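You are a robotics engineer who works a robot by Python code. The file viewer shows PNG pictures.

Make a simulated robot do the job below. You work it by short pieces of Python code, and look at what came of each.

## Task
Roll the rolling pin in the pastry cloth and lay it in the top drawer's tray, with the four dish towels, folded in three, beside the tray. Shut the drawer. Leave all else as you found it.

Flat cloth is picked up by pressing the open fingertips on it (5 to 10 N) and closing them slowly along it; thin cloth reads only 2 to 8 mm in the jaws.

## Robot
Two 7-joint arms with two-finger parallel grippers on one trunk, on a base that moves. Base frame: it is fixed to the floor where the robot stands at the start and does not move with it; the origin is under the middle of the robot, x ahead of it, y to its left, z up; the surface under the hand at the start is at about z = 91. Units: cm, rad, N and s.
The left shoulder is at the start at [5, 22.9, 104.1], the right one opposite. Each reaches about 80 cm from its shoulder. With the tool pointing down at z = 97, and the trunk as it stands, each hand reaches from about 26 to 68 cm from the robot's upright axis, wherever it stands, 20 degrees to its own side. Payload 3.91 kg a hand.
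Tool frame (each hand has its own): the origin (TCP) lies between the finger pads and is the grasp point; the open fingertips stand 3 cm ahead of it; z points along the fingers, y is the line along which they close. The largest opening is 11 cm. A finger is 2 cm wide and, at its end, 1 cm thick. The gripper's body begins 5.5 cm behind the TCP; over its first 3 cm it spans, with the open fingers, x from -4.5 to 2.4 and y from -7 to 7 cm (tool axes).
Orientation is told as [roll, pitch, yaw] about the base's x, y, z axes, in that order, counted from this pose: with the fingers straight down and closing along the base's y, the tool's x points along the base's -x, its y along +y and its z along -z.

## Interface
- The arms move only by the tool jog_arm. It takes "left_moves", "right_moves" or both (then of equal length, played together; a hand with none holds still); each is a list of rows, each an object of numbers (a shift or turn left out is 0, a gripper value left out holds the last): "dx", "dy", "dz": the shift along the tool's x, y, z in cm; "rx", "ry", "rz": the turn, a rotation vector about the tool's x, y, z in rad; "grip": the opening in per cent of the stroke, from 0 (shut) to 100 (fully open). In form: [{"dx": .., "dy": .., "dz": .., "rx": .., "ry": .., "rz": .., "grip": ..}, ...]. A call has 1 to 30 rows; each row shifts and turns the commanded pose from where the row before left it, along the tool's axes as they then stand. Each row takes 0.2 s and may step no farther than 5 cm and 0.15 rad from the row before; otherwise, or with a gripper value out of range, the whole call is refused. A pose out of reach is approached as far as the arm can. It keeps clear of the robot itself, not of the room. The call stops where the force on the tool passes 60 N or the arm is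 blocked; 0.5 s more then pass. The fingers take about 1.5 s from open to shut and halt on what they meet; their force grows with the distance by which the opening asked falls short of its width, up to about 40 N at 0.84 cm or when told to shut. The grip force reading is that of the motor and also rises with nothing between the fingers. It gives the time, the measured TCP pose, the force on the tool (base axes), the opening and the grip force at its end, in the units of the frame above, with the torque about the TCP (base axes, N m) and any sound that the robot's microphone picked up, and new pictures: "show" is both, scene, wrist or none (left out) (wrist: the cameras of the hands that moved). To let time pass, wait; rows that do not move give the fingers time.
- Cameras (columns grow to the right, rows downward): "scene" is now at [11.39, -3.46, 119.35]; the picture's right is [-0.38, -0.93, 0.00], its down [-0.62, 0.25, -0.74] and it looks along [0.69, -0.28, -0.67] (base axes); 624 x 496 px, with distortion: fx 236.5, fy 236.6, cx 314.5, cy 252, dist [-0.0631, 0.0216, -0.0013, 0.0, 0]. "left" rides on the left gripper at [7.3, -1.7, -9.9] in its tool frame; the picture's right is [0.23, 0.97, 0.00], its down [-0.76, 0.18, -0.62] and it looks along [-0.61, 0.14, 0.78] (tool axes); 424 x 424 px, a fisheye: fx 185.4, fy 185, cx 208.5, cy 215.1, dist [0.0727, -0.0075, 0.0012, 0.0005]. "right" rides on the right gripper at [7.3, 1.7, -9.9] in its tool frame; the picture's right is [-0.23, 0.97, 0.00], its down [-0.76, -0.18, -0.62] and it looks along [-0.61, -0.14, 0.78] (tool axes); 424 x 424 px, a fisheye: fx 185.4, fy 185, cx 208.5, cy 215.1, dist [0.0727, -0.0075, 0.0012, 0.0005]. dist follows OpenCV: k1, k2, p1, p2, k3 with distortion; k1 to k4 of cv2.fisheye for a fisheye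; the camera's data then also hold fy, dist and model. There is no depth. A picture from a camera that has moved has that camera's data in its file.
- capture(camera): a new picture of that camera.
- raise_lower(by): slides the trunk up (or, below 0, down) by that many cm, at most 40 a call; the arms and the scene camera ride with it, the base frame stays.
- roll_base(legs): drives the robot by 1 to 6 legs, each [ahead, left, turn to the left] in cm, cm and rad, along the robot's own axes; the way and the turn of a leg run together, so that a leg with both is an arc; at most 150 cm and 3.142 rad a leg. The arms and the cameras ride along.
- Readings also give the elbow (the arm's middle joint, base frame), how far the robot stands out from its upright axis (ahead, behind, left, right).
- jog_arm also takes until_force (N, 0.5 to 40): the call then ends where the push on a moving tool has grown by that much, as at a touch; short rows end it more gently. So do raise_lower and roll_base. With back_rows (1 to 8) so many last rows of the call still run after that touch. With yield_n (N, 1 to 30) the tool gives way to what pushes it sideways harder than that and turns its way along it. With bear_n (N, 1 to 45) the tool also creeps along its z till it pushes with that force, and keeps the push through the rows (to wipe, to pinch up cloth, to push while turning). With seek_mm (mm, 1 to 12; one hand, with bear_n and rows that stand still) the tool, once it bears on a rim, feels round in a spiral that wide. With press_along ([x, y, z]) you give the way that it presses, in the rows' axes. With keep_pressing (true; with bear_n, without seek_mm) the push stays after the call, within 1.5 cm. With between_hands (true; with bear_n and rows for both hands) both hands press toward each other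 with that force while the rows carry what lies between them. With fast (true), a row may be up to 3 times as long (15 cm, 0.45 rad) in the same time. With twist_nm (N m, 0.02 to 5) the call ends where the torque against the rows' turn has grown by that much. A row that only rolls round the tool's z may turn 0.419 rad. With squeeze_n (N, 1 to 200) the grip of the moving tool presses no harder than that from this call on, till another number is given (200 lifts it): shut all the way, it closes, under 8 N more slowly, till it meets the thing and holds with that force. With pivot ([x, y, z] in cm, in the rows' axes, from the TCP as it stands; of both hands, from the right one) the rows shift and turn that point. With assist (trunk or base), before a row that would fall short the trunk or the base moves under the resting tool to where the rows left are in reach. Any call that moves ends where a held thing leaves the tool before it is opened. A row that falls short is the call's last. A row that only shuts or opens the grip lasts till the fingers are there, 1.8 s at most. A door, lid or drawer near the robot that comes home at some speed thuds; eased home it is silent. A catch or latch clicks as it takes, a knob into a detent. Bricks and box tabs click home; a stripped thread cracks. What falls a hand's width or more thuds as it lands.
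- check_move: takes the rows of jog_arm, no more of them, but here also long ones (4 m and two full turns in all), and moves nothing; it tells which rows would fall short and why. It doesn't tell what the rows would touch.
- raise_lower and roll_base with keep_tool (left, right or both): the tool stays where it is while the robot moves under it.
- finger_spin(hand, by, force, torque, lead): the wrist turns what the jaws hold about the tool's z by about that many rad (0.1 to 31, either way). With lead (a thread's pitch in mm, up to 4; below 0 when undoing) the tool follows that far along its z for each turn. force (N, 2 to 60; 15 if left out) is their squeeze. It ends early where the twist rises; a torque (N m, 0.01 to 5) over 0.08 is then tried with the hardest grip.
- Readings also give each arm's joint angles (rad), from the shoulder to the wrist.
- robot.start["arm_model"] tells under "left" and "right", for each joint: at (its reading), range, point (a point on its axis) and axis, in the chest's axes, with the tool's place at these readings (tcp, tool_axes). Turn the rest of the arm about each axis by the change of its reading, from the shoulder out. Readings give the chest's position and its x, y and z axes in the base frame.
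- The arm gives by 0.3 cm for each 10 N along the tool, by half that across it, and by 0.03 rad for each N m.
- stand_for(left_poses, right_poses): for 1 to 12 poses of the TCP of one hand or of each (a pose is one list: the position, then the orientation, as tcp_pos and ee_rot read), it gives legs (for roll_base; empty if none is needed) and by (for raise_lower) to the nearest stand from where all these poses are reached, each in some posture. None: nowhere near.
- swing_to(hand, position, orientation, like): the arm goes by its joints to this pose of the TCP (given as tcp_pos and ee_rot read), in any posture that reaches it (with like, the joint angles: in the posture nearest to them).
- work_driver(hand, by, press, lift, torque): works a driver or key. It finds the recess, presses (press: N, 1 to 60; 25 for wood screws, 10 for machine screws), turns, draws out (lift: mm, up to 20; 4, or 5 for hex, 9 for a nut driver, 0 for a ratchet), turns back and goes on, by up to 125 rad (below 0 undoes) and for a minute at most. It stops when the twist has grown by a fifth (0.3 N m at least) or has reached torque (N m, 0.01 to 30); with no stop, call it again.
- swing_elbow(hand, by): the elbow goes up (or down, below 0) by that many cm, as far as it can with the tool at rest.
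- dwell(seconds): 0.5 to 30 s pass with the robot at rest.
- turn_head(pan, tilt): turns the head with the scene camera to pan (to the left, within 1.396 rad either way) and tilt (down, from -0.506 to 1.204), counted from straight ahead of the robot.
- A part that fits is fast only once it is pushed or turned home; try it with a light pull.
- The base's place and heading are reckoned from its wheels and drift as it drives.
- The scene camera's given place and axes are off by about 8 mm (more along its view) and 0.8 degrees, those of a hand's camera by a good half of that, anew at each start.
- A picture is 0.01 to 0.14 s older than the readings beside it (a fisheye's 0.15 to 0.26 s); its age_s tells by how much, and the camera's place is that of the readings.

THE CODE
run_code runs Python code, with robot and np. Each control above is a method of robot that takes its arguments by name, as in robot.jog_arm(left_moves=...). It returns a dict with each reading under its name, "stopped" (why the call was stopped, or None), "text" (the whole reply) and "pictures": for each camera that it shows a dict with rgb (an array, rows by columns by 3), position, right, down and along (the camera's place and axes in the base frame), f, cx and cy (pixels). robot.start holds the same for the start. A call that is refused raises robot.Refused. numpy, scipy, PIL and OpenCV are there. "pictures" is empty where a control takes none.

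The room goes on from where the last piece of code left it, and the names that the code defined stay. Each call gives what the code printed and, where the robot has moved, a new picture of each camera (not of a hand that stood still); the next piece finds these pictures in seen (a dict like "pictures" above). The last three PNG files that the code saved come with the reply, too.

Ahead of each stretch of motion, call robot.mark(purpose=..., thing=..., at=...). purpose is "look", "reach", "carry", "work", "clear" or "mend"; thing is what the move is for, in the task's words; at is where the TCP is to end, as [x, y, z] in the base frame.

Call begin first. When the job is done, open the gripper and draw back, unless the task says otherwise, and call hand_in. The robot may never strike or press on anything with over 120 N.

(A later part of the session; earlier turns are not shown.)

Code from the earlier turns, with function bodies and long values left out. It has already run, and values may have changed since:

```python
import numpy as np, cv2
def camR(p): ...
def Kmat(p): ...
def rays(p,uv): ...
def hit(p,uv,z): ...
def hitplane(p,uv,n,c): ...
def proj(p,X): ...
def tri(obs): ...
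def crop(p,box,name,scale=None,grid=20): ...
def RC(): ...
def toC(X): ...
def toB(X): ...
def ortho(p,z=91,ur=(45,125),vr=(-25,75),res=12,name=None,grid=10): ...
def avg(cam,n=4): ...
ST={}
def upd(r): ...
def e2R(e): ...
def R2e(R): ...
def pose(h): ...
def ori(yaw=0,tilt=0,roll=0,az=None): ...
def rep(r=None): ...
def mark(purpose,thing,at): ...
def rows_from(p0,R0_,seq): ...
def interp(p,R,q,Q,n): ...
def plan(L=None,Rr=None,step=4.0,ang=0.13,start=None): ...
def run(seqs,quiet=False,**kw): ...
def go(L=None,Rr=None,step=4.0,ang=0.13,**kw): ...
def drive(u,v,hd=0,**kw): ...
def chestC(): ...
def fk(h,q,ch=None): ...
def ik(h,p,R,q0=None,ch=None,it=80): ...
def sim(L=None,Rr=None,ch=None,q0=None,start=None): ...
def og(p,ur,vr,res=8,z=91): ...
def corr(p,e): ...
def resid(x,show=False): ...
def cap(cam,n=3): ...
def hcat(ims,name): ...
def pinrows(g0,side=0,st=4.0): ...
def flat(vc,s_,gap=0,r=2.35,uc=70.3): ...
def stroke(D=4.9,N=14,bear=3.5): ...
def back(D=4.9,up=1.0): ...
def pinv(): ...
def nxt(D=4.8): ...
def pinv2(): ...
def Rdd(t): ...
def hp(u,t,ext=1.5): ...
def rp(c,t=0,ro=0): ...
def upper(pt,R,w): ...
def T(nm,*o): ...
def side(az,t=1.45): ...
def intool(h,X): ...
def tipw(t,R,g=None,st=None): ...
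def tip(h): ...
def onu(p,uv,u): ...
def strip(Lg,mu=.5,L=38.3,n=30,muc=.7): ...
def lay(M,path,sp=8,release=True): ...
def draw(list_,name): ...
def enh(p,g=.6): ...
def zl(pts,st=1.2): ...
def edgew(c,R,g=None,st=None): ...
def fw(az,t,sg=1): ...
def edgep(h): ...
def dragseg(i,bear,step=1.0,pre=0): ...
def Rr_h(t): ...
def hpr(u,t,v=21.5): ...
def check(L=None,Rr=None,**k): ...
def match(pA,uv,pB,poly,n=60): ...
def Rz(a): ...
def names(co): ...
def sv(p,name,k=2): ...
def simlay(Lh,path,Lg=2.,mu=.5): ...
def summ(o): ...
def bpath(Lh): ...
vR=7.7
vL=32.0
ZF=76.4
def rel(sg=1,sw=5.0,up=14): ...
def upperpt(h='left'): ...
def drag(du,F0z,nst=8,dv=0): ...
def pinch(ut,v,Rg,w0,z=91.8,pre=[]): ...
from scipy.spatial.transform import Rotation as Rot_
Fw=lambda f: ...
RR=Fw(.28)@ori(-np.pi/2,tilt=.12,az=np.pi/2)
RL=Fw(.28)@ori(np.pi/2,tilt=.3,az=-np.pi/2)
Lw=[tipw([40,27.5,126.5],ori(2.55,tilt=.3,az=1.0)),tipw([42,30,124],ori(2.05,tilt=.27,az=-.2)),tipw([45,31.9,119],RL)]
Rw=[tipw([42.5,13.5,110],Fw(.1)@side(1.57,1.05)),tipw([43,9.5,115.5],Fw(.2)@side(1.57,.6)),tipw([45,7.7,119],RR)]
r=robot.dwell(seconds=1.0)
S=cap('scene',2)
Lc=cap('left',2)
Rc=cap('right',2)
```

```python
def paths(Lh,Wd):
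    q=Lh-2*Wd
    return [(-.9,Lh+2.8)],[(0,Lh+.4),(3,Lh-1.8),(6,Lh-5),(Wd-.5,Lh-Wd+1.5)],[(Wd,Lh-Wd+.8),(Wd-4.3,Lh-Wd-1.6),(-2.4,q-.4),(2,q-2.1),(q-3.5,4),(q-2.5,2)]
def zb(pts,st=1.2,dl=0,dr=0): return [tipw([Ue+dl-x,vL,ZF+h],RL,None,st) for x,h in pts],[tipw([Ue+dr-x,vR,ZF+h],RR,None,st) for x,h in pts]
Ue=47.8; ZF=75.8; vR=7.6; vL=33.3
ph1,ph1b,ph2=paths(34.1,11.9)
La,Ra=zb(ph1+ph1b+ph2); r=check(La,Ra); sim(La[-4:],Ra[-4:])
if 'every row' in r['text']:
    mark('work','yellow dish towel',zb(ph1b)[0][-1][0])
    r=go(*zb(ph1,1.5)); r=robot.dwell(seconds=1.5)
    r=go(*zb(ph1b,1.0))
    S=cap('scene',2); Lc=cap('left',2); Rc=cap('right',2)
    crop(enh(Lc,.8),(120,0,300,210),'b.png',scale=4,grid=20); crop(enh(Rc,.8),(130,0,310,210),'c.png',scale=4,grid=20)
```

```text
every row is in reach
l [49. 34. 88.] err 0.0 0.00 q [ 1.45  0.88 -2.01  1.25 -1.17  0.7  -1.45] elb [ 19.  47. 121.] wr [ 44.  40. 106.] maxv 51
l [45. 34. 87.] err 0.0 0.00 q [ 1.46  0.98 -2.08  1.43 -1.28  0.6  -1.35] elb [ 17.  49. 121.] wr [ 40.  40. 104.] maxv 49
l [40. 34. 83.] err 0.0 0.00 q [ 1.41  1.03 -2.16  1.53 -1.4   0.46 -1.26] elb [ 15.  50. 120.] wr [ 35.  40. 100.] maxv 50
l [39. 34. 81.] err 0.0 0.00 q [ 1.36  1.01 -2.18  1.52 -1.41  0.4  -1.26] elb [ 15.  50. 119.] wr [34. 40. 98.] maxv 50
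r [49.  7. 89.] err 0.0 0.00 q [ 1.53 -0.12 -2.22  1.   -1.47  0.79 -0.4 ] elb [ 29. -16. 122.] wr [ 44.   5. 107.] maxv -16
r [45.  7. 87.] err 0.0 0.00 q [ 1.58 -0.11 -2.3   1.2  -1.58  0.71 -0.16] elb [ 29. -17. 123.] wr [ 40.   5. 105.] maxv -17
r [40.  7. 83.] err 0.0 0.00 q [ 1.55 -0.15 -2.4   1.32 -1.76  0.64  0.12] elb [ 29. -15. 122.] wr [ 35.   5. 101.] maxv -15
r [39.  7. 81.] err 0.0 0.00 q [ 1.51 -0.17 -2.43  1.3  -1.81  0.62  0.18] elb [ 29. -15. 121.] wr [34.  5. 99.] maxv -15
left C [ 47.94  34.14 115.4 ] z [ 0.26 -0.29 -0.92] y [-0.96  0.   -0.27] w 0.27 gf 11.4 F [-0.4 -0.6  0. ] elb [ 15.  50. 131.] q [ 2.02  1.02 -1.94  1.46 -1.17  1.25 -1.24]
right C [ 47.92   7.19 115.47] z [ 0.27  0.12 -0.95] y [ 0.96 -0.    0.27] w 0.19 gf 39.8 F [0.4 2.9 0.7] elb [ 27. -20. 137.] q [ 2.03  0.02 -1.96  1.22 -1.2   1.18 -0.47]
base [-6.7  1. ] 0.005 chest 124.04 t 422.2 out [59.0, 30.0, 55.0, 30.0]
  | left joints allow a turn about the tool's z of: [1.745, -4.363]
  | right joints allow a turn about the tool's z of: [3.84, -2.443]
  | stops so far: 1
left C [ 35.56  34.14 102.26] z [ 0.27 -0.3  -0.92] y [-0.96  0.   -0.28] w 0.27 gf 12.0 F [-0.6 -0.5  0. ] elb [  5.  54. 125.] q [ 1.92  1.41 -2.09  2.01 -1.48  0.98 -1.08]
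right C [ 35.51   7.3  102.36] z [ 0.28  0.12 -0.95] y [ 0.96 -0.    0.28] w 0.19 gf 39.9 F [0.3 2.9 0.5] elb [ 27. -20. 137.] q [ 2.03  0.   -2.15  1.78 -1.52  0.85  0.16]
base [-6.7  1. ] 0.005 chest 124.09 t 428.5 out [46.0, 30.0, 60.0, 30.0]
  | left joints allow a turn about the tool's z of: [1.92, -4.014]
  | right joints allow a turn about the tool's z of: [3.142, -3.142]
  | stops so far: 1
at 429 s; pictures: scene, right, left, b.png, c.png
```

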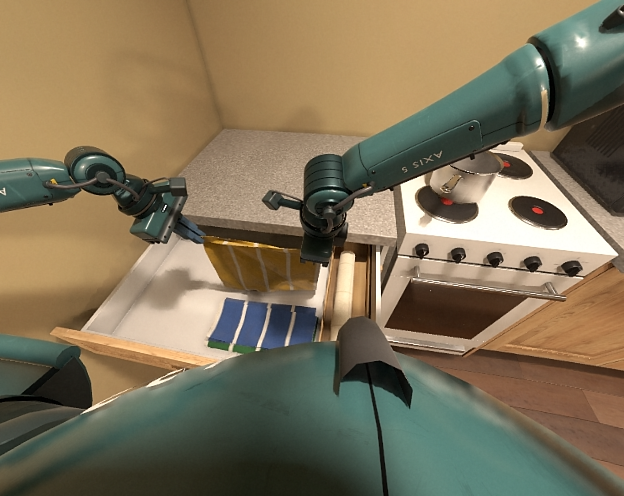

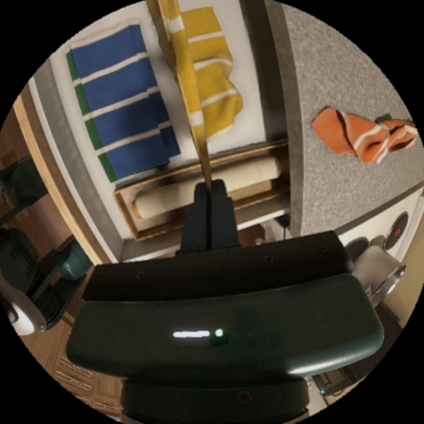

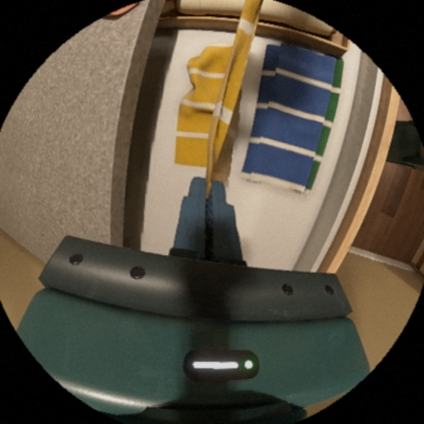

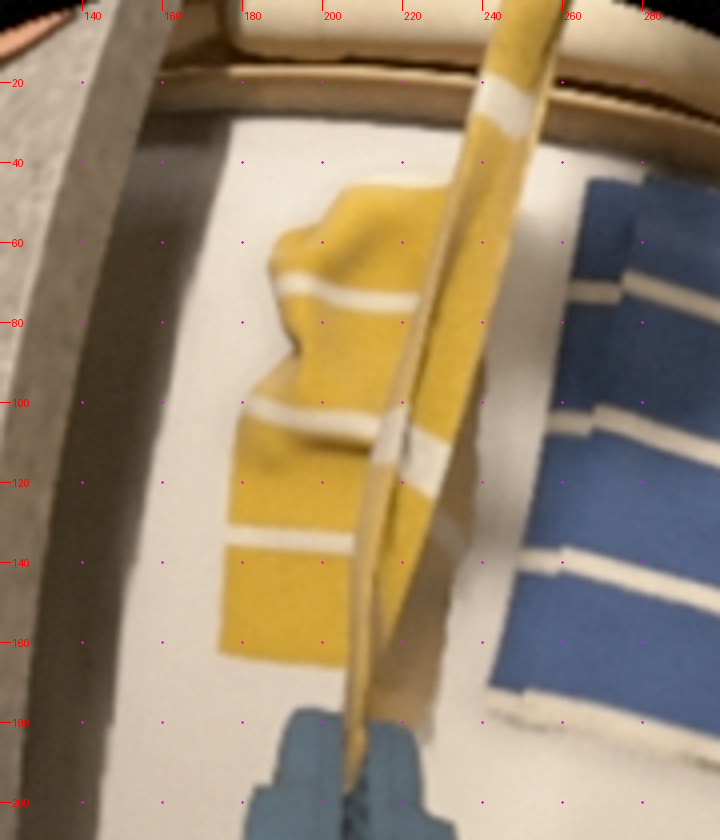

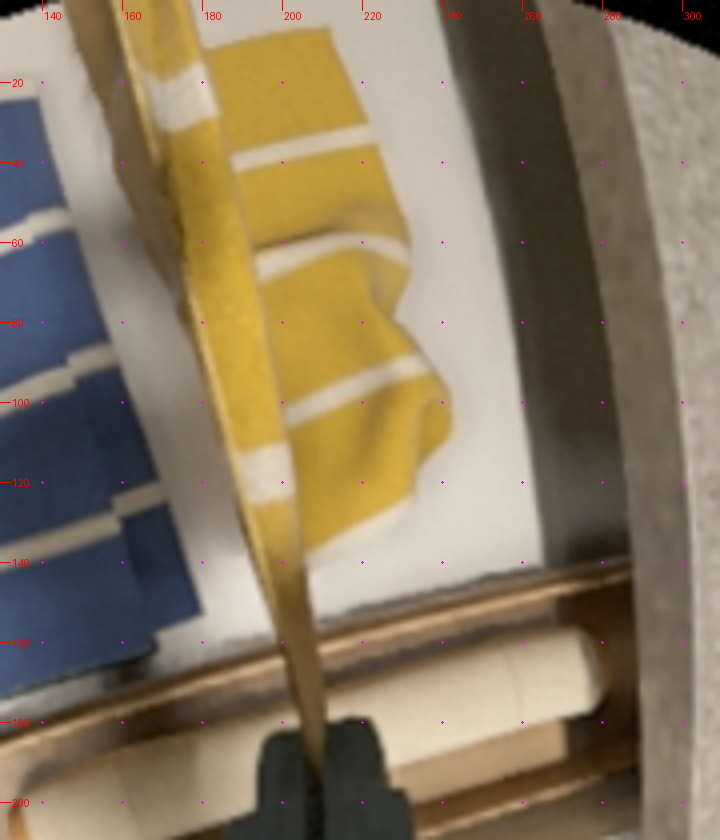

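```python
for nm,uv in [('L corner',(174,162.5)),('st1',(176,133)),('st2',(181,100)),('notch',(193.5,87)),('st3',(188,70)),('bulge',(188,61)),('notch2',(199,56)),('R end',(207,45))]:
    print(nm,toC(hit(Lc,uv,76)).round(1))
for nm,uv in [('L corner',(211.5,6.5)),('st1',(222.5,33)),('st2',(231.5,63)),('notch',(228,78)),('st3',(236,90)),('bulge',(242,104)),('notch2',(233,116)),('R end',(231,125))]:
    print(nm,toC(hit(Rc,uv,76)).round(1))
T('st2',(Lc,(181,100)),(Rc,(231.5,63)));T('notch',(Lc,(193.5,87)),(Rc,(228,78)));T('st3',(Lc,(188,70)),(Rc,(236,90)));T('Rend',(Lc,(207,45)),(Rc,(231,125)));T('L',(Lc,(174,162.5)),(Rc,(211.5,6.5)))
Lc=cap('left',4); Rc=cap('right',4)
crop(enh(Lc,1.3),(165,30,245,125),'b.png',scale=10,grid=10); crop(enh(Rc,1.3),(185,45,260,150),'c.png',scale=10,grid=10)
```

```text
L corner [[48.7 35.2 76. ]]
st1 [[49.4 29.  76. ]]
st2 [[49.8 21.9 76. ]]
notch [[47.8 18.9 76. ]]
st3 [[49.8 15.3 76. ]]
bulge [[50.3 13.2 76. ]]
notch2 [[48.2 11.8 76. ]]
R end [[47.1  9.1 76. ]]
L corner [[49.4 35.3 76. ]]
st1 [[50.2 29.2 76. ]]
st2 [[50.6 22.7 76. ]]
notch [[49.1 19.7 76. ]]
st3 [[50.3 17.  76. ]]
bulge [[51. 14. 76.]]
notch2 [[48.5 11.9 76. ]]
R end [[47.7 10.2 76. ]]
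st2 [49.5 22.3 77.6] [0.32 0.32] dist to tip 43.0
notch [47.6 19.4 78. ] [0.59 0.59] dist to tip 43.3
st3 [48.4 16.7 79.7] [0.19 0.19] dist to tip 42.7
Rend [46.5 10.4 78.5] [0.25 0.25] dist to tip 46.5
L [49.  35.2 76.2] [0.35 0.35] dist to tip 43.0
at 429 s; pictures: b.png, c.png
```

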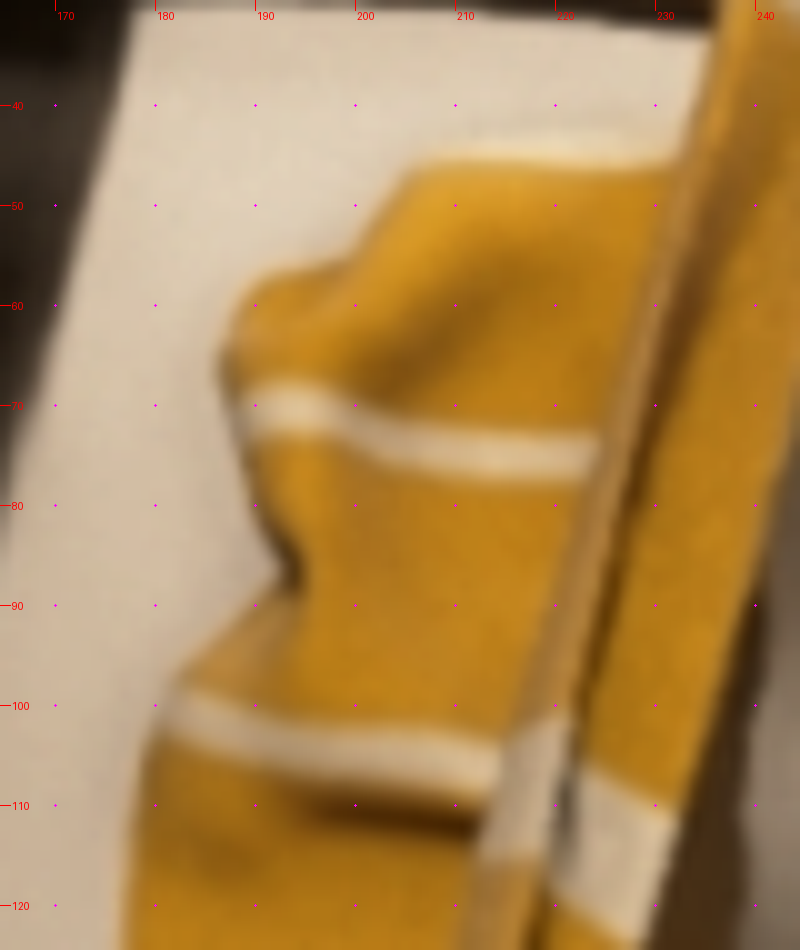

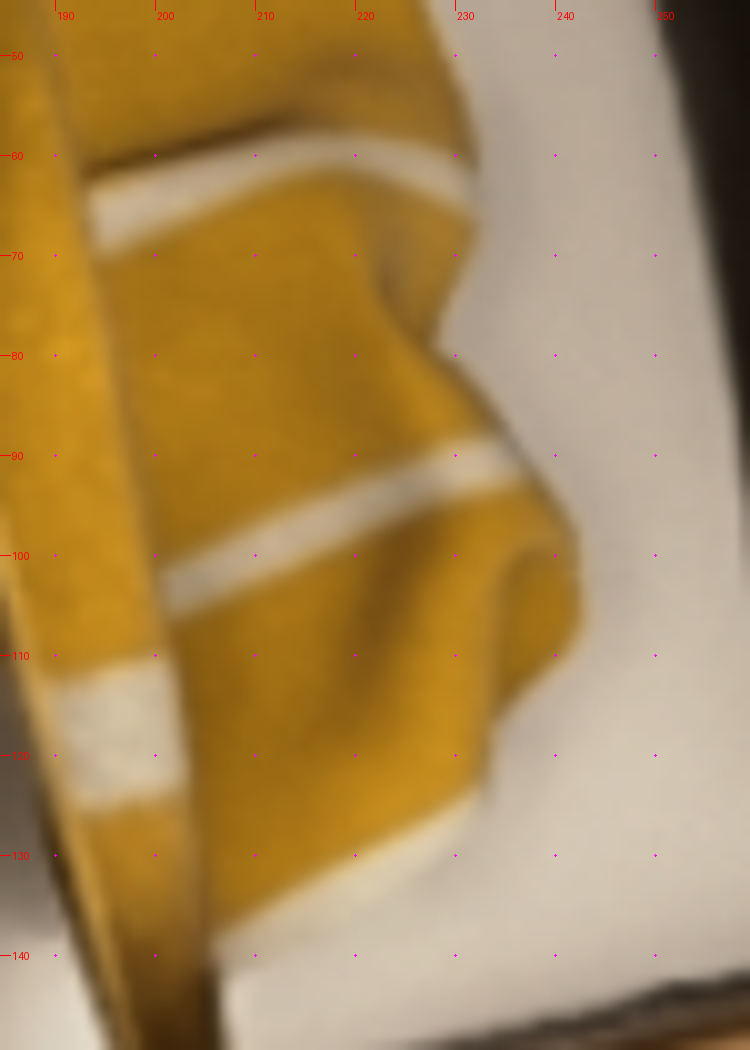

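```python
mark('mend','yellow dish towel',[30,33,103])
r=go([tipw([31.5,33.2,100],RL,None,.9)],[tipw([29.5,7.7,101.5],RR,None,1.1)])
Lc=cap('left',2); Rc=cap('right',2)
crop(enh(Lc,1.1),(120,0,300,210),'b.png',scale=4,grid=20); crop(enh(Rc,1.1),(150,0,330,210),'c.png',scale=4,grid=20)
```

```text
left C [ 30.69  34.09 102.75] z [ 0.27 -0.3  -0.92] y [-0.96  0.   -0.28] w 0.27 gf 12.0 F [-0.4 -1.7  0.3] elb [ -0.  55. 124.] q [ 1.92  1.58 -2.06  2.18 -1.55  1.06 -1.04]
right C [ 28.75   7.36 104.38] z [ 0.28  0.12 -0.95] y [0.96 0.   0.28] w 0.19 gf 40.5 F [0.8 3.9 0.1] elb [ 25. -19. 140.] q [ 2.15 -0.02 -2.09  1.99 -1.54  0.87  0.37]
base [-6.7  1. ] 0.005 chest 124.06 t 431.1 out [42.0, 30.0, 60.0, 30.0]
  | left joints allow a turn about the tool's z of: [1.92, -4.014]
  | right joints allow a turn about the tool's z of: [2.618, -3.316]
  | stops so far: 1
at 431 s; pictures: scene, right, left, b.png, c.png
```

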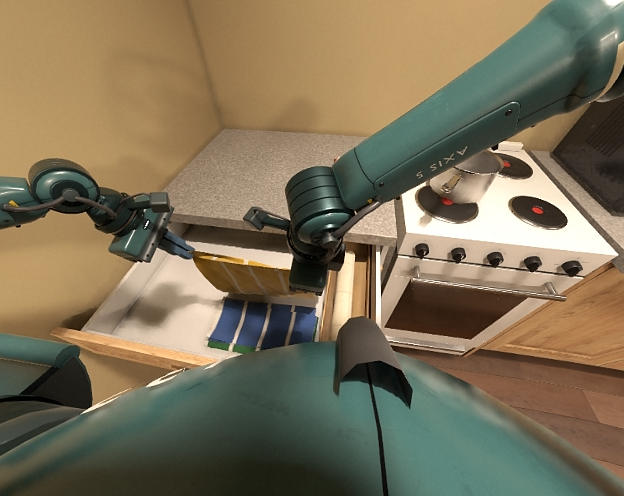

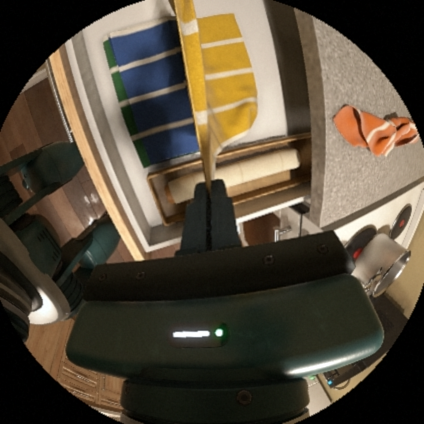

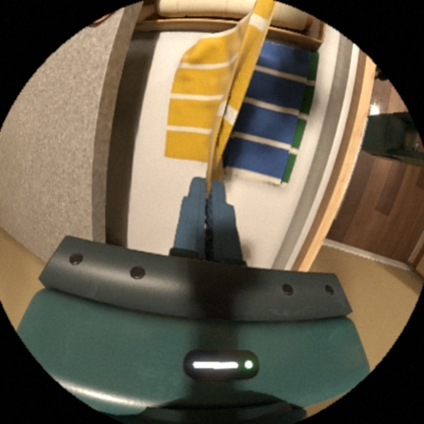

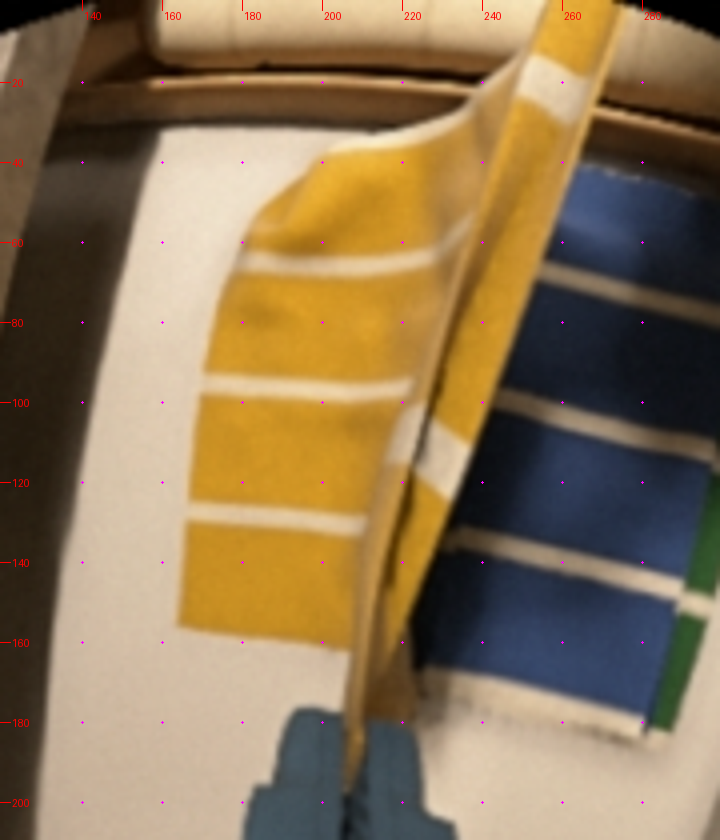

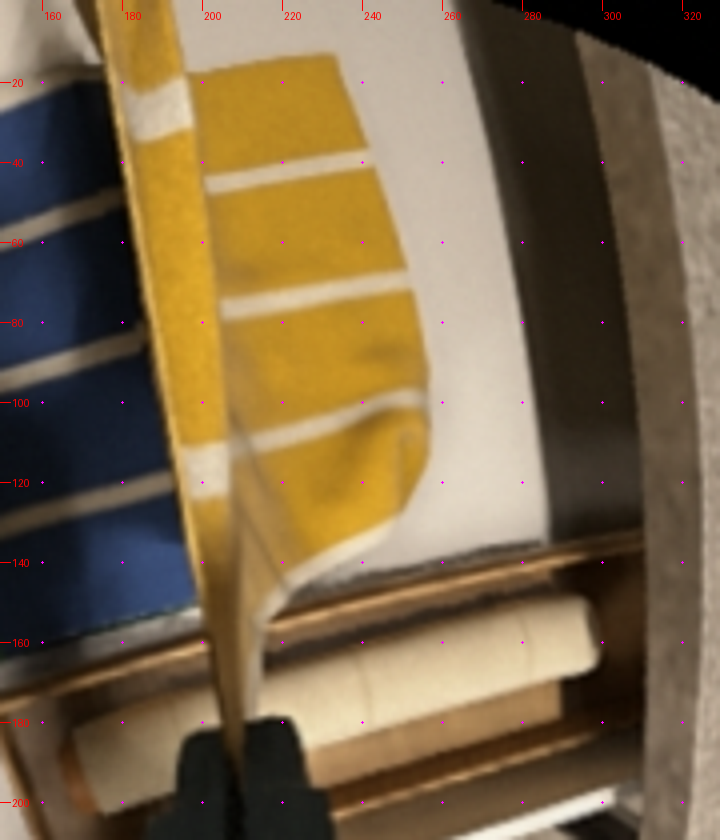

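```python
for a_,b_ in [((164,156),(233,13)),((169.5,95),(252,69)),((179,64),(256,99)),((203,37),(247,130))]: T('e',(Lc,a_),(Rc,b_))
r=go([tipw([32.5,32.8,100.3],RL,None,.7)],[tipw([29,7.8,104.7],RR,None,1.0)])
Lc=cap('left',2); Rc=cap('right',2)
crop(enh(Lc,1.1),(120,0,300,210),'b.png',scale=4,grid=20); crop(enh(Rc,1.1),(150,0,330,210),'c.png',scale=4,grid=20)
```

```text
e [46.6 34.1 76.9] [0.4 0.4] dist to tip 42.1
e [47.8 21.1 77.3] [0.35 0.35] dist to tip 43.5
e [46.7 14.6 78.5] [0.38 0.38] dist to tip 44.6
e [42.9  8.8 79.7] [0.49 0.49] dist to tip 46.4
left C [ 31.71  33.66 103.11] z [ 0.26 -0.3  -0.92] y [-0.96  0.   -0.27] w 0.27 gf 11.8 F [-1.2 -2.5  1.2] elb [  1.  55. 124.] q [ 1.92  1.53 -2.05  2.15 -1.52  1.06 -1.03]
right C [ 28.18   7.45 107.54] z [ 0.27  0.12 -0.96] y [ 0.96 -0.    0.27] w 0.19 gf 40.1 F [ 1.   4.8 -0.9] elb [ 24. -20. 141.] q [ 2.19  0.02 -2.02  2.   -1.44  0.93  0.31]
base [-6.7  1. ] 0.005 chest 124.05 t 432.7 out [43.0, 30.0, 60.0, 30.0]
  | left joints allow a turn about the tool's z of: [1.92, -4.014]
  | right joints allow a turn about the tool's z of: [3.142, -3.316]
  | stops so far: 1
at 433 s; pictures: scene, right, left, b.png, c.png
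```

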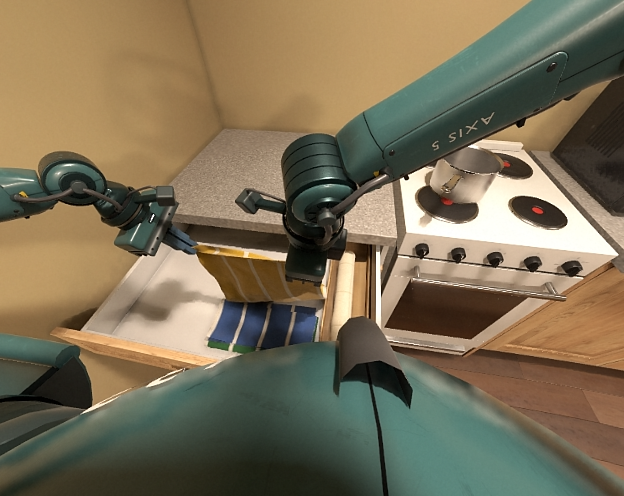

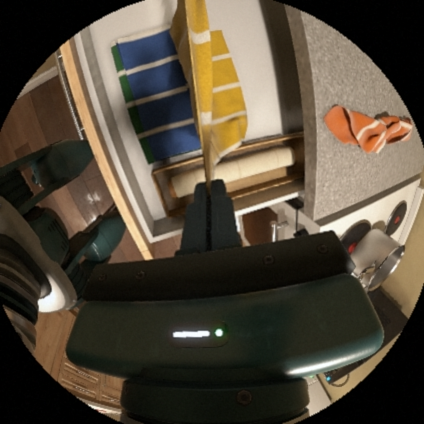

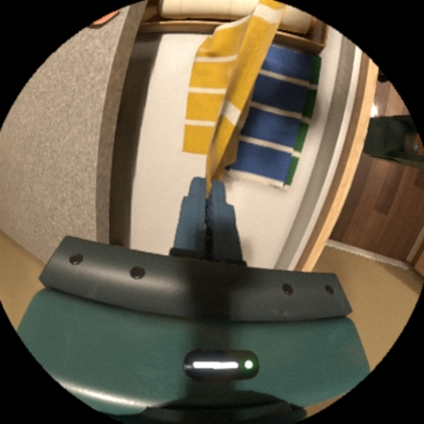

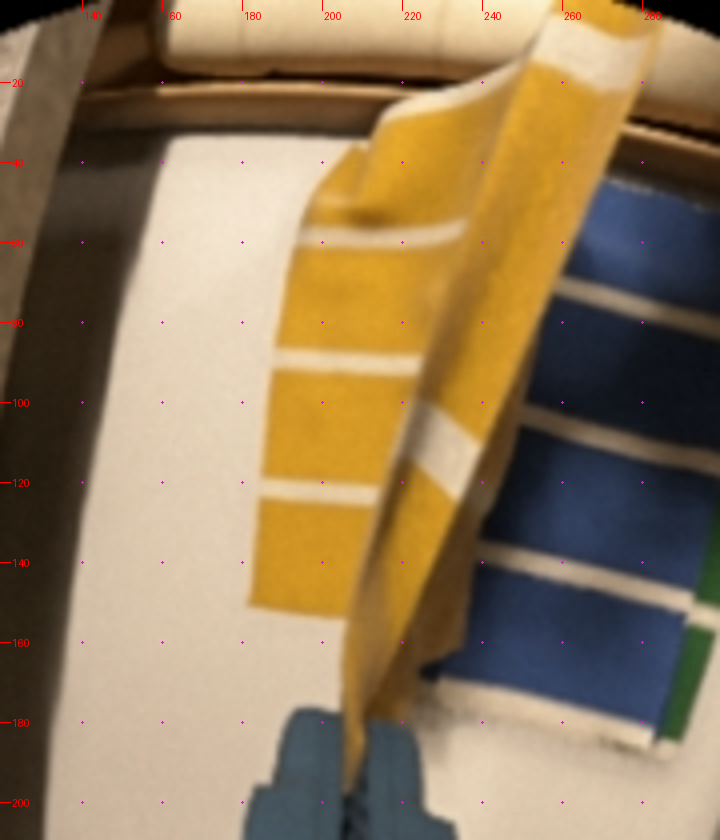

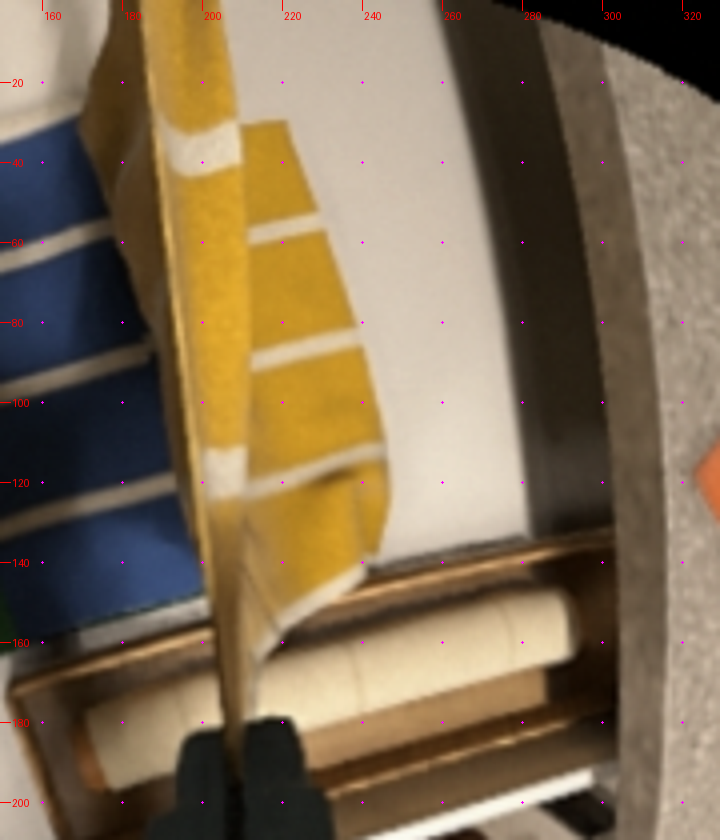

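```python
mark('mend','yellow dish towel',[46,33,119])
r=go([tipw([38,33.1,107],RL,None,2),tipw([43,33.3,113],RL,None,1.5),tipw([44,33.5,116],RL,None,1)],[tipw([38,7.9,108.5],RR,None,2),tipw([43,7.9,113],RR,None,1.5),tipw([44,7.9,116],RR,None,1)])
r=robot.dwell(seconds=1.5)
S=cap('scene',3); Lc=cap('left',3); Rc=cap('right',3)
crop(enh(S,.9),(180,130,350,320),'a.png',scale=5.5,grid=10); crop(enh(Lc,.9),(190,20,290,200),'b.png',scale=5.5,grid=10); crop(enh(Rc,.9),(130,20,230,200),'c.png',scale=5.5,grid=10)
```

```text
left C [ 43.3   34.55 118.83] z [ 0.26 -0.29 -0.92] y [-0.96 -0.01 -0.27] w 0.27 gf 12.0 F [-0.3 -0.5 -0.1] elb [ 11.  52. 131.] q [ 2.1   1.15 -1.88  1.64 -1.2   1.36 -1.14]
right C [ 43.15   7.6  118.95] z [ 0.28  0.11 -0.95] y [ 0.96 -0.    0.28] w 0.19 gf 40.0 F [0.1 2.5 0.4] elb [ 25. -22. 140.] q [ 2.14  0.06 -1.9   1.39 -1.19  1.22 -0.34]
base [-6.7  1. ] 0.005 chest 124.14 t 436.4 out [54.0, 30.0, 57.0, 30.0]
  | left joints allow a turn about the tool's z of: [1.745, -4.189]
  | right joints allow a turn about the tool's z of: [3.84, -2.618]
  | stops so far: 1
at 438 s; pictures: scene, right, left, a.png, b.png, c.png
```

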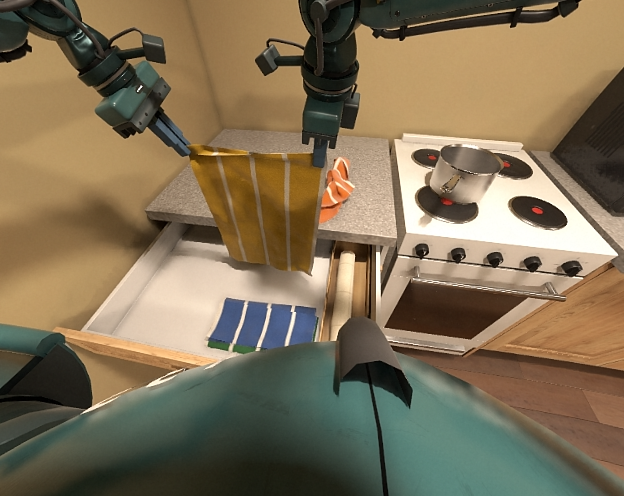

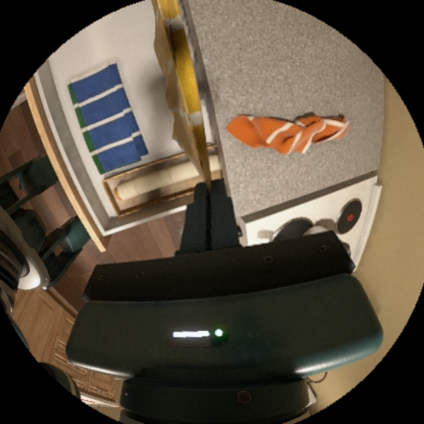

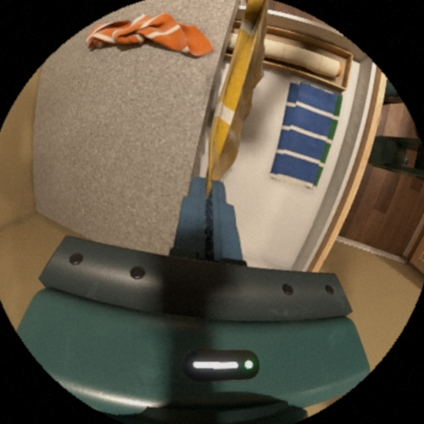

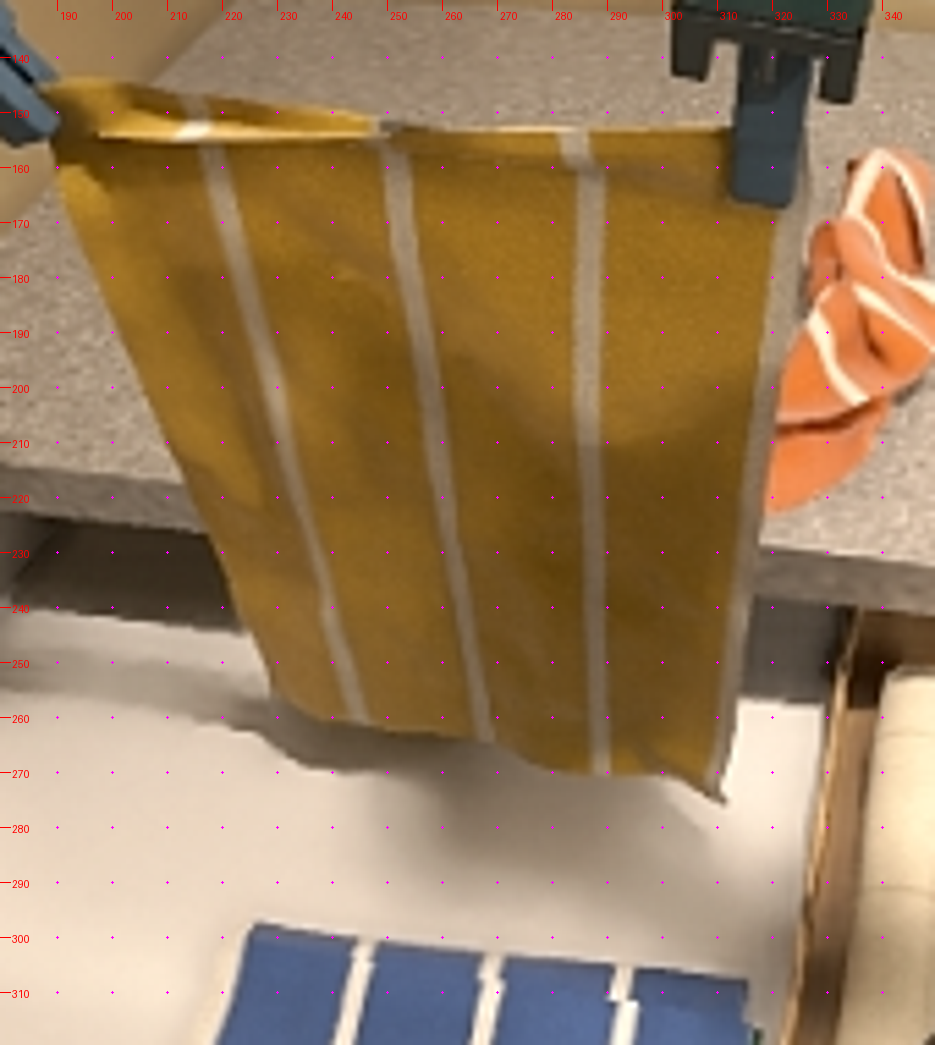

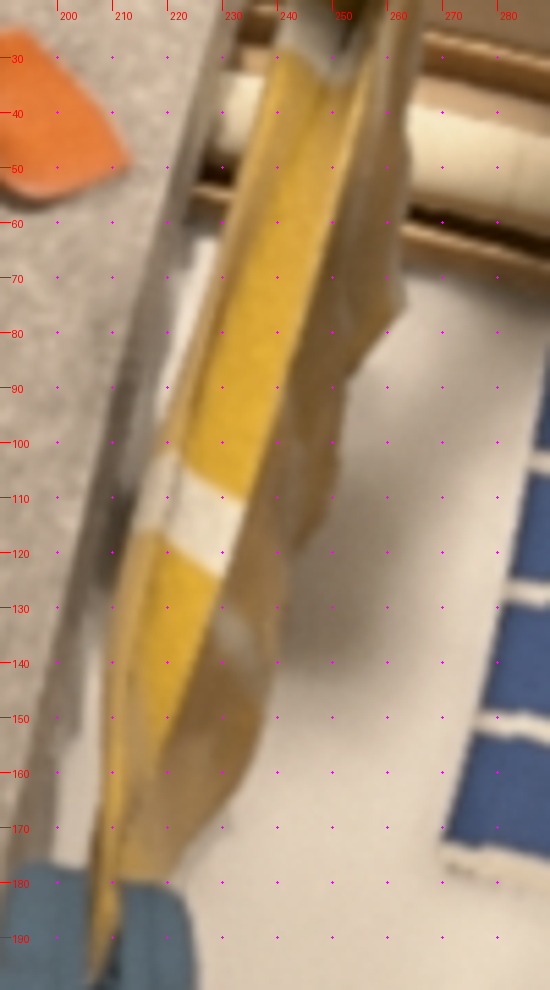

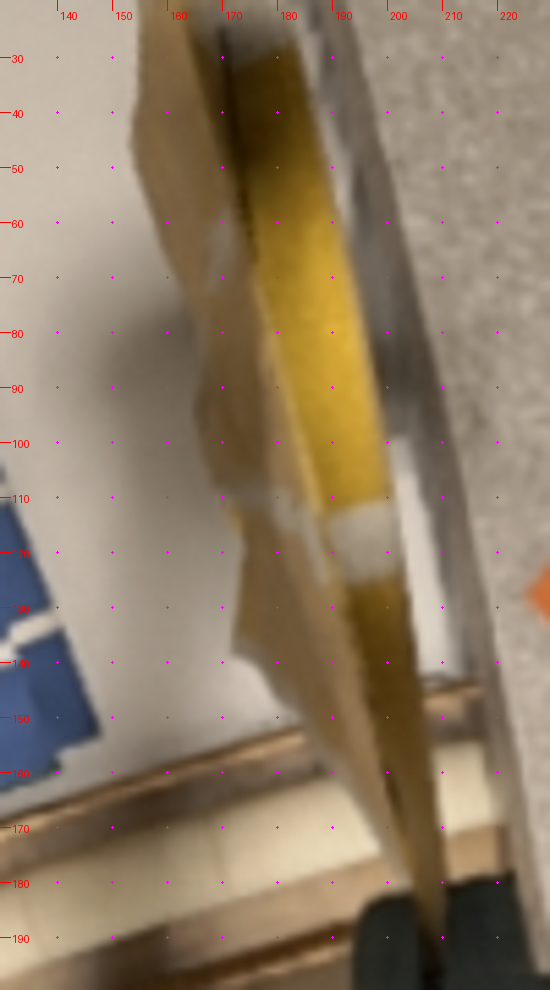

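```python
eS=[(229,256),(234,259.5),(245.5,261.5),(257,262.5),(268,264.5),(278,269),(289,270.5),(301,271),(311.5,275.5)]
for cam,pts in [(Rc,[(153.5,45),(160,63),(167,78),(165,97),(169,110),(174,118),(171.5,138)]),(Lc,[(231,169),(238,152),(242,121),(250,108),(252,88),(263,76)])]:
    for uv in pts:
        b=match(cam,uv,S,eS); print(uv,round(b[0],2),b[1].round(1),b[2].round(0))
for uv in eS: print(uv,onu(S,uv,44).round(1))
for uv in [(187,145),(200,143.5),(214,146),(250,151),(283,153),(312,153)]: print('top',uv,onu(S,uv,43.5).round(1))
print(tip('left'),tip('right'),proj(S,toB(tip('left'))),proj(S,toB(tip('right'))))
```

```text
(153.5, 45) 0.02 [45.2 33.3 81.5] [236. 260.]
(160, 63) 0.0 [45.6 28.6 80.8] [252. 262.]
(167, 78) 0.02 [46.3 24.8 79.6] [265. 264.]
(165, 97) 0.01 [44.6 20.1 80.4] [278. 269.]
(169, 110) 0.01 [44.6 16.7 80.2] [289. 270.]
(174, 118) 0.02 [45.4 14.4 79.6] [297. 271.]
(171.5, 138) 0.01 [43.2  9.7 81.2] [311. 275.]
(231, 169) 0.14 [44.8 35.  83.4] [229. 256.]
(238, 152) 0.01 [44.2 30.5 82.6] [243. 261.]
(242, 121) 0.0 [45.3 22.5 80.5] [271. 266.]
(250, 108) 0.0 [44.1 18.8 81. ] [282. 269.]
(252, 88) 0.0 [44.9 13.3 80.4] [300. 271.]
(263, 76) 0.01 [42.9 10.  82. ] [310. 275.]
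(229, 256) [[44.  34.2 84.6]]
(234, 259.5) [[44.  33.1 83.1]]
(245.5, 261.5) [[44.  29.5 82.9]]
(257, 262.5) [[44.  25.9 83.1]]
(268, 264.5) [[44.  22.6 82.8]]
(278, 269) [[44.  19.8 81.2]]
(289, 270.5) [[44.  16.5 81.1]]
(301, 271) [[44.  12.9 81.7]]
(311.5, 275.5) [[44.   9.8 80.1]]
top (187, 145) [[ 43.5  32.5 117.9]]
top (200, 143.5) [[ 43.5  29.7 118.3]]
top (214, 146) [[ 43.5  27.1 118. ]]
top (250, 151) [[ 43.5  20.3 117.4]]
top (283, 153) [[ 43.5  14.2 117.4]]
top (312, 153) [[ 43.5   9.  117.8]]
[ 44.09638639  33.67090951 116.07203993] [ 43.9781728    7.93799065 116.08674432] [[187.10313525 152.63667522]] [[318.46619398 161.28655861]]
at 438 s; pictures: none, as the robot has not moved
```

```python
LhL,LhR,Wd=34.2,35.9,12.3; Ue=47.4; ZF=75.8; vR=7.9; vL=33.5
def zb2(pl,pr,st=1.2,dl=0,dr=0): return [tipw([Ue+dl-x,vL,ZF+h],RL,None,st) for x,h in pl],[tipw([Ue+dr-x,vR,ZF+h],RR,None,st) for x,h in pr]
def rl(pts,ex=0): return [(x,LhL+h) for x,h in pts],[(x,LhR+h+ex) for x,h in pts]
mark('mend','yellow dish towel',[40,33,107])
r=go(*zb2(*rl([(-2.7,1.3)],.5),st=1.0)); r=robot.dwell(seconds=1.5)
r=go(*zb2(*rl([(1,-.6),(4.8,-3.2),(8,-6.3)],.5),st=1.1))
Lc=cap('left',2); Rc=cap('right',2)
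crop(enh(Lc,1.1),(140,0,320,210),'b.png',scale=4,grid=20); crop(enh(Rc,1.1),(110,0,290,210),'c.png',scale=4,grid=20)
```

```text
left C [ 49.33  34.4  114.06] z [ 0.26 -0.3  -0.92] y [-0.96 -0.   -0.28] w 0.27 gf 11.6 F [-0.3 -0.3  0.1] elb [ 16.  49. 131.] q [ 1.96  0.99 -1.92  1.4  -1.16  1.23 -1.28]
right C [ 49.23   7.56 116.36] z [ 0.27  0.12 -0.96] y [0.96 0.   0.27] w 0.19 gf 40.1 F [0.  2.4 0.1] elb [ 27. -19. 136.] q [ 2.   -0.01 -1.92  1.12 -1.21  1.23 -0.52]
base [-6.7  1. ] 0.005 chest 124.11 t 440.1 out [60.0, 30.0, 54.0, 30.0]
  | left joints allow a turn about the tool's z of: [1.745, -4.363]
  | right joints allow a turn about the tool's z of: [3.84, -2.443]
  | stops so far: 1
left C [ 38.66  34.45 106.42] z [ 0.26 -0.29 -0.92] y [-0.96  0.   -0.28] w 0.27 gf 12.5 F [-0.2 -1.6  0.5] elb [  7.  54. 127.] q [ 1.92  1.33 -1.98  1.9  -1.39  1.09 -1.11]
right C [ 38.74   7.54 108.72] z [ 0.28  0.13 -0.95] y [0.96 0.   0.28] w 0.19 gf 40.9 F [0.4 3.7 0.1] elb [ 26. -22. 138.] q [ 2.07  0.06 -2.03  1.66 -1.37  0.99 -0.07]
base [-6.7  1. ] 0.005 chest 124.12 t 445.1 out [50.0, 30.0, 59.0, 30.0]
  | left joints allow a turn about the tool's z of: [1.745, -4.189]
  | right joints allow a turn about the tool's z of: [3.665, -2.967]
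  | stops so far: 1
at 446 s; pictures: scene, right, left, b.png, c.png
```

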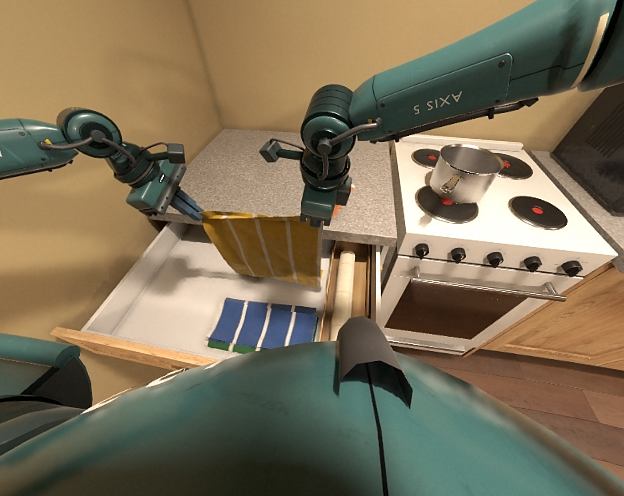

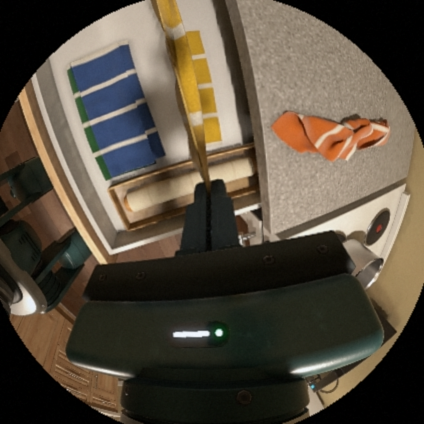

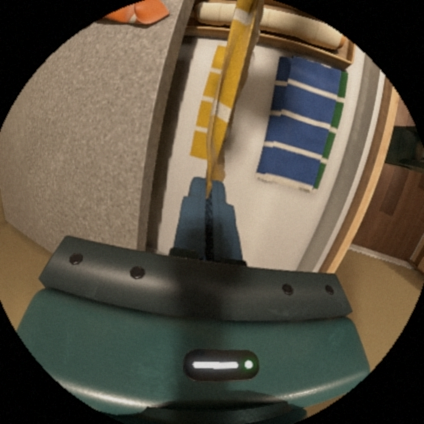

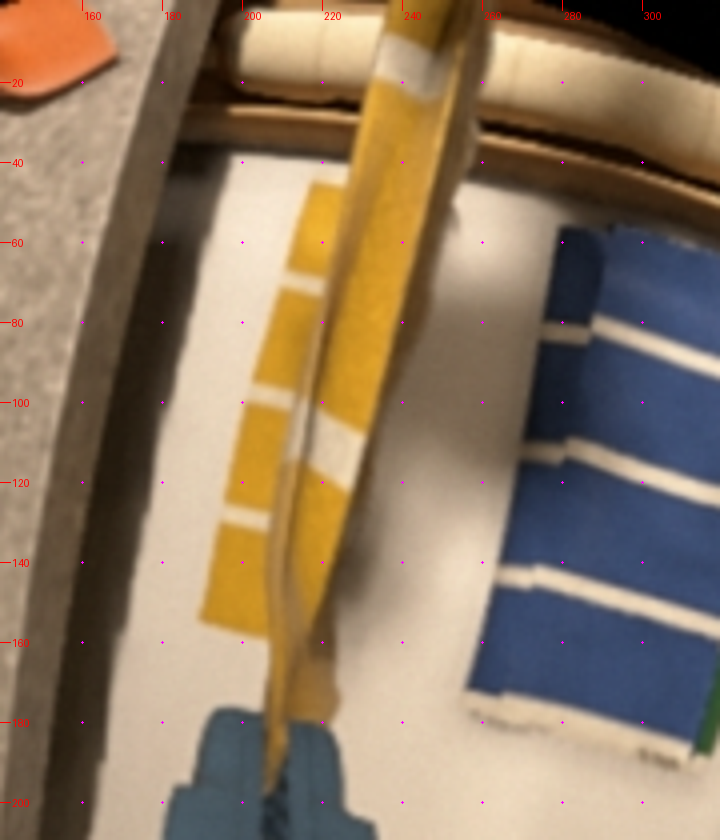

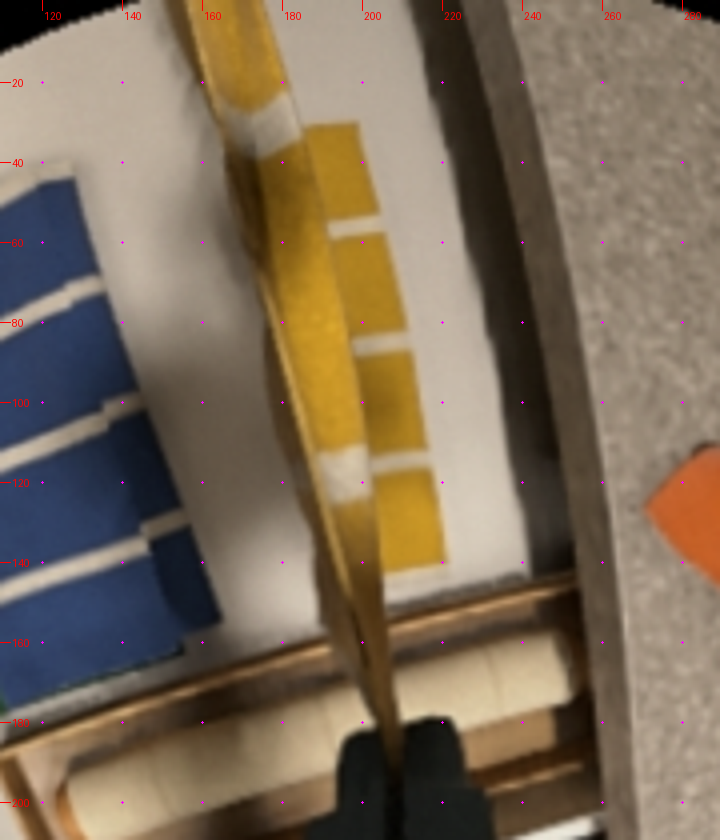

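```python
eL_=T('L',(Lc,(189.5,154)),(Rc,(199,30))); eR_=T('R',(Lc,(217.5,44.5)),(Rc,(221.5,141.5))); T('M',(Lc,(202,97.5)),(Rc,(212,84)))
print(toC(hit(Lc,(189.5,154),76)).round(1),toC(hit(Rc,(199,30),76)).round(1),toC(hit(Lc,(217.5,44.5),76)).round(1),toC(hit(Rc,(221.5,141.5),76)).round(1))
T('blueFR',(Lc,(279.5,56)),(Rc,(164.5,155)));T('blueFL',(Lc,(256,175)),(Rc,(127,41)))
```

```text
L [50.2 33.3 76.5] [0.39 0.39] dist to tip 42.8
R [49.6  6.6 75.9] [0.31 0.31] dist to tip 50.8
M [50.1 20.2 76.6] [0.39 0.39] dist to tip 44.6
[[49.9 33.3 76. ]] [[50.7 33.6 76. ]] [[49.2  6.7 76. ]] [[49.9  6.6 76. ]]
blueFR [35.7  7.4 76.8] [0.26 0.26] dist to tip 50.3
blueFL [34.7 34.2 76.9] [0.45 0.45] dist to tip 43.3
at 446 s; pictures: none, as the robot has not moved
```

```python
mark('work','yellow dish towel',[31.5,34,103])
r=go([tipw([35.5,33.5,101.2],RL,None,1.1),tipw([32.2,33.5,100.2],RL,None,.8)],[tipw([35.5,7.9,103],RR,None,1.1),tipw([32.4,7.9,101.8],RR,None,.8)])
Lc=cap('left',2); Rc=cap('right',2)
crop(enh(Lc,1.1),(140,0,320,210),'b.png',scale=4,grid=20); crop(enh(Rc,1.1),(130,0,310,210),'c.png',scale=4,grid=20)
```

```text
left C [ 31.39  34.39 102.94] z [ 0.26 -0.29 -0.92] y [-0.96  0.   -0.28] w 0.27 gf 12.0 F [-0.3 -1.2  0.6] elb [  1.  55. 124.] q [ 1.92  1.56 -2.05  2.15 -1.53  1.06 -1.05]
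right C [ 31.61   7.6  104.72] z [ 0.27  0.12 -0.95] y [0.96 0.   0.28] w 0.19 gf 39.8 F [0.6 3.4 0.1] elb [ 26. -20. 139.] q [ 2.11  0.   -2.09  1.9  -1.5   0.89  0.25]
base [-6.7  1. ] 0.005 chest 124.14 t 448.7 out [42.0, 30.0, 60.0, 30.0]
  | left joints allow a turn about the tool's z of: [1.92, -4.014]
  | right joints allow a turn about the tool's z of: [2.793, -3.142]
  | stops so far: 1
at 449 s; pictures: scene, right, left, b.png, c.png
```

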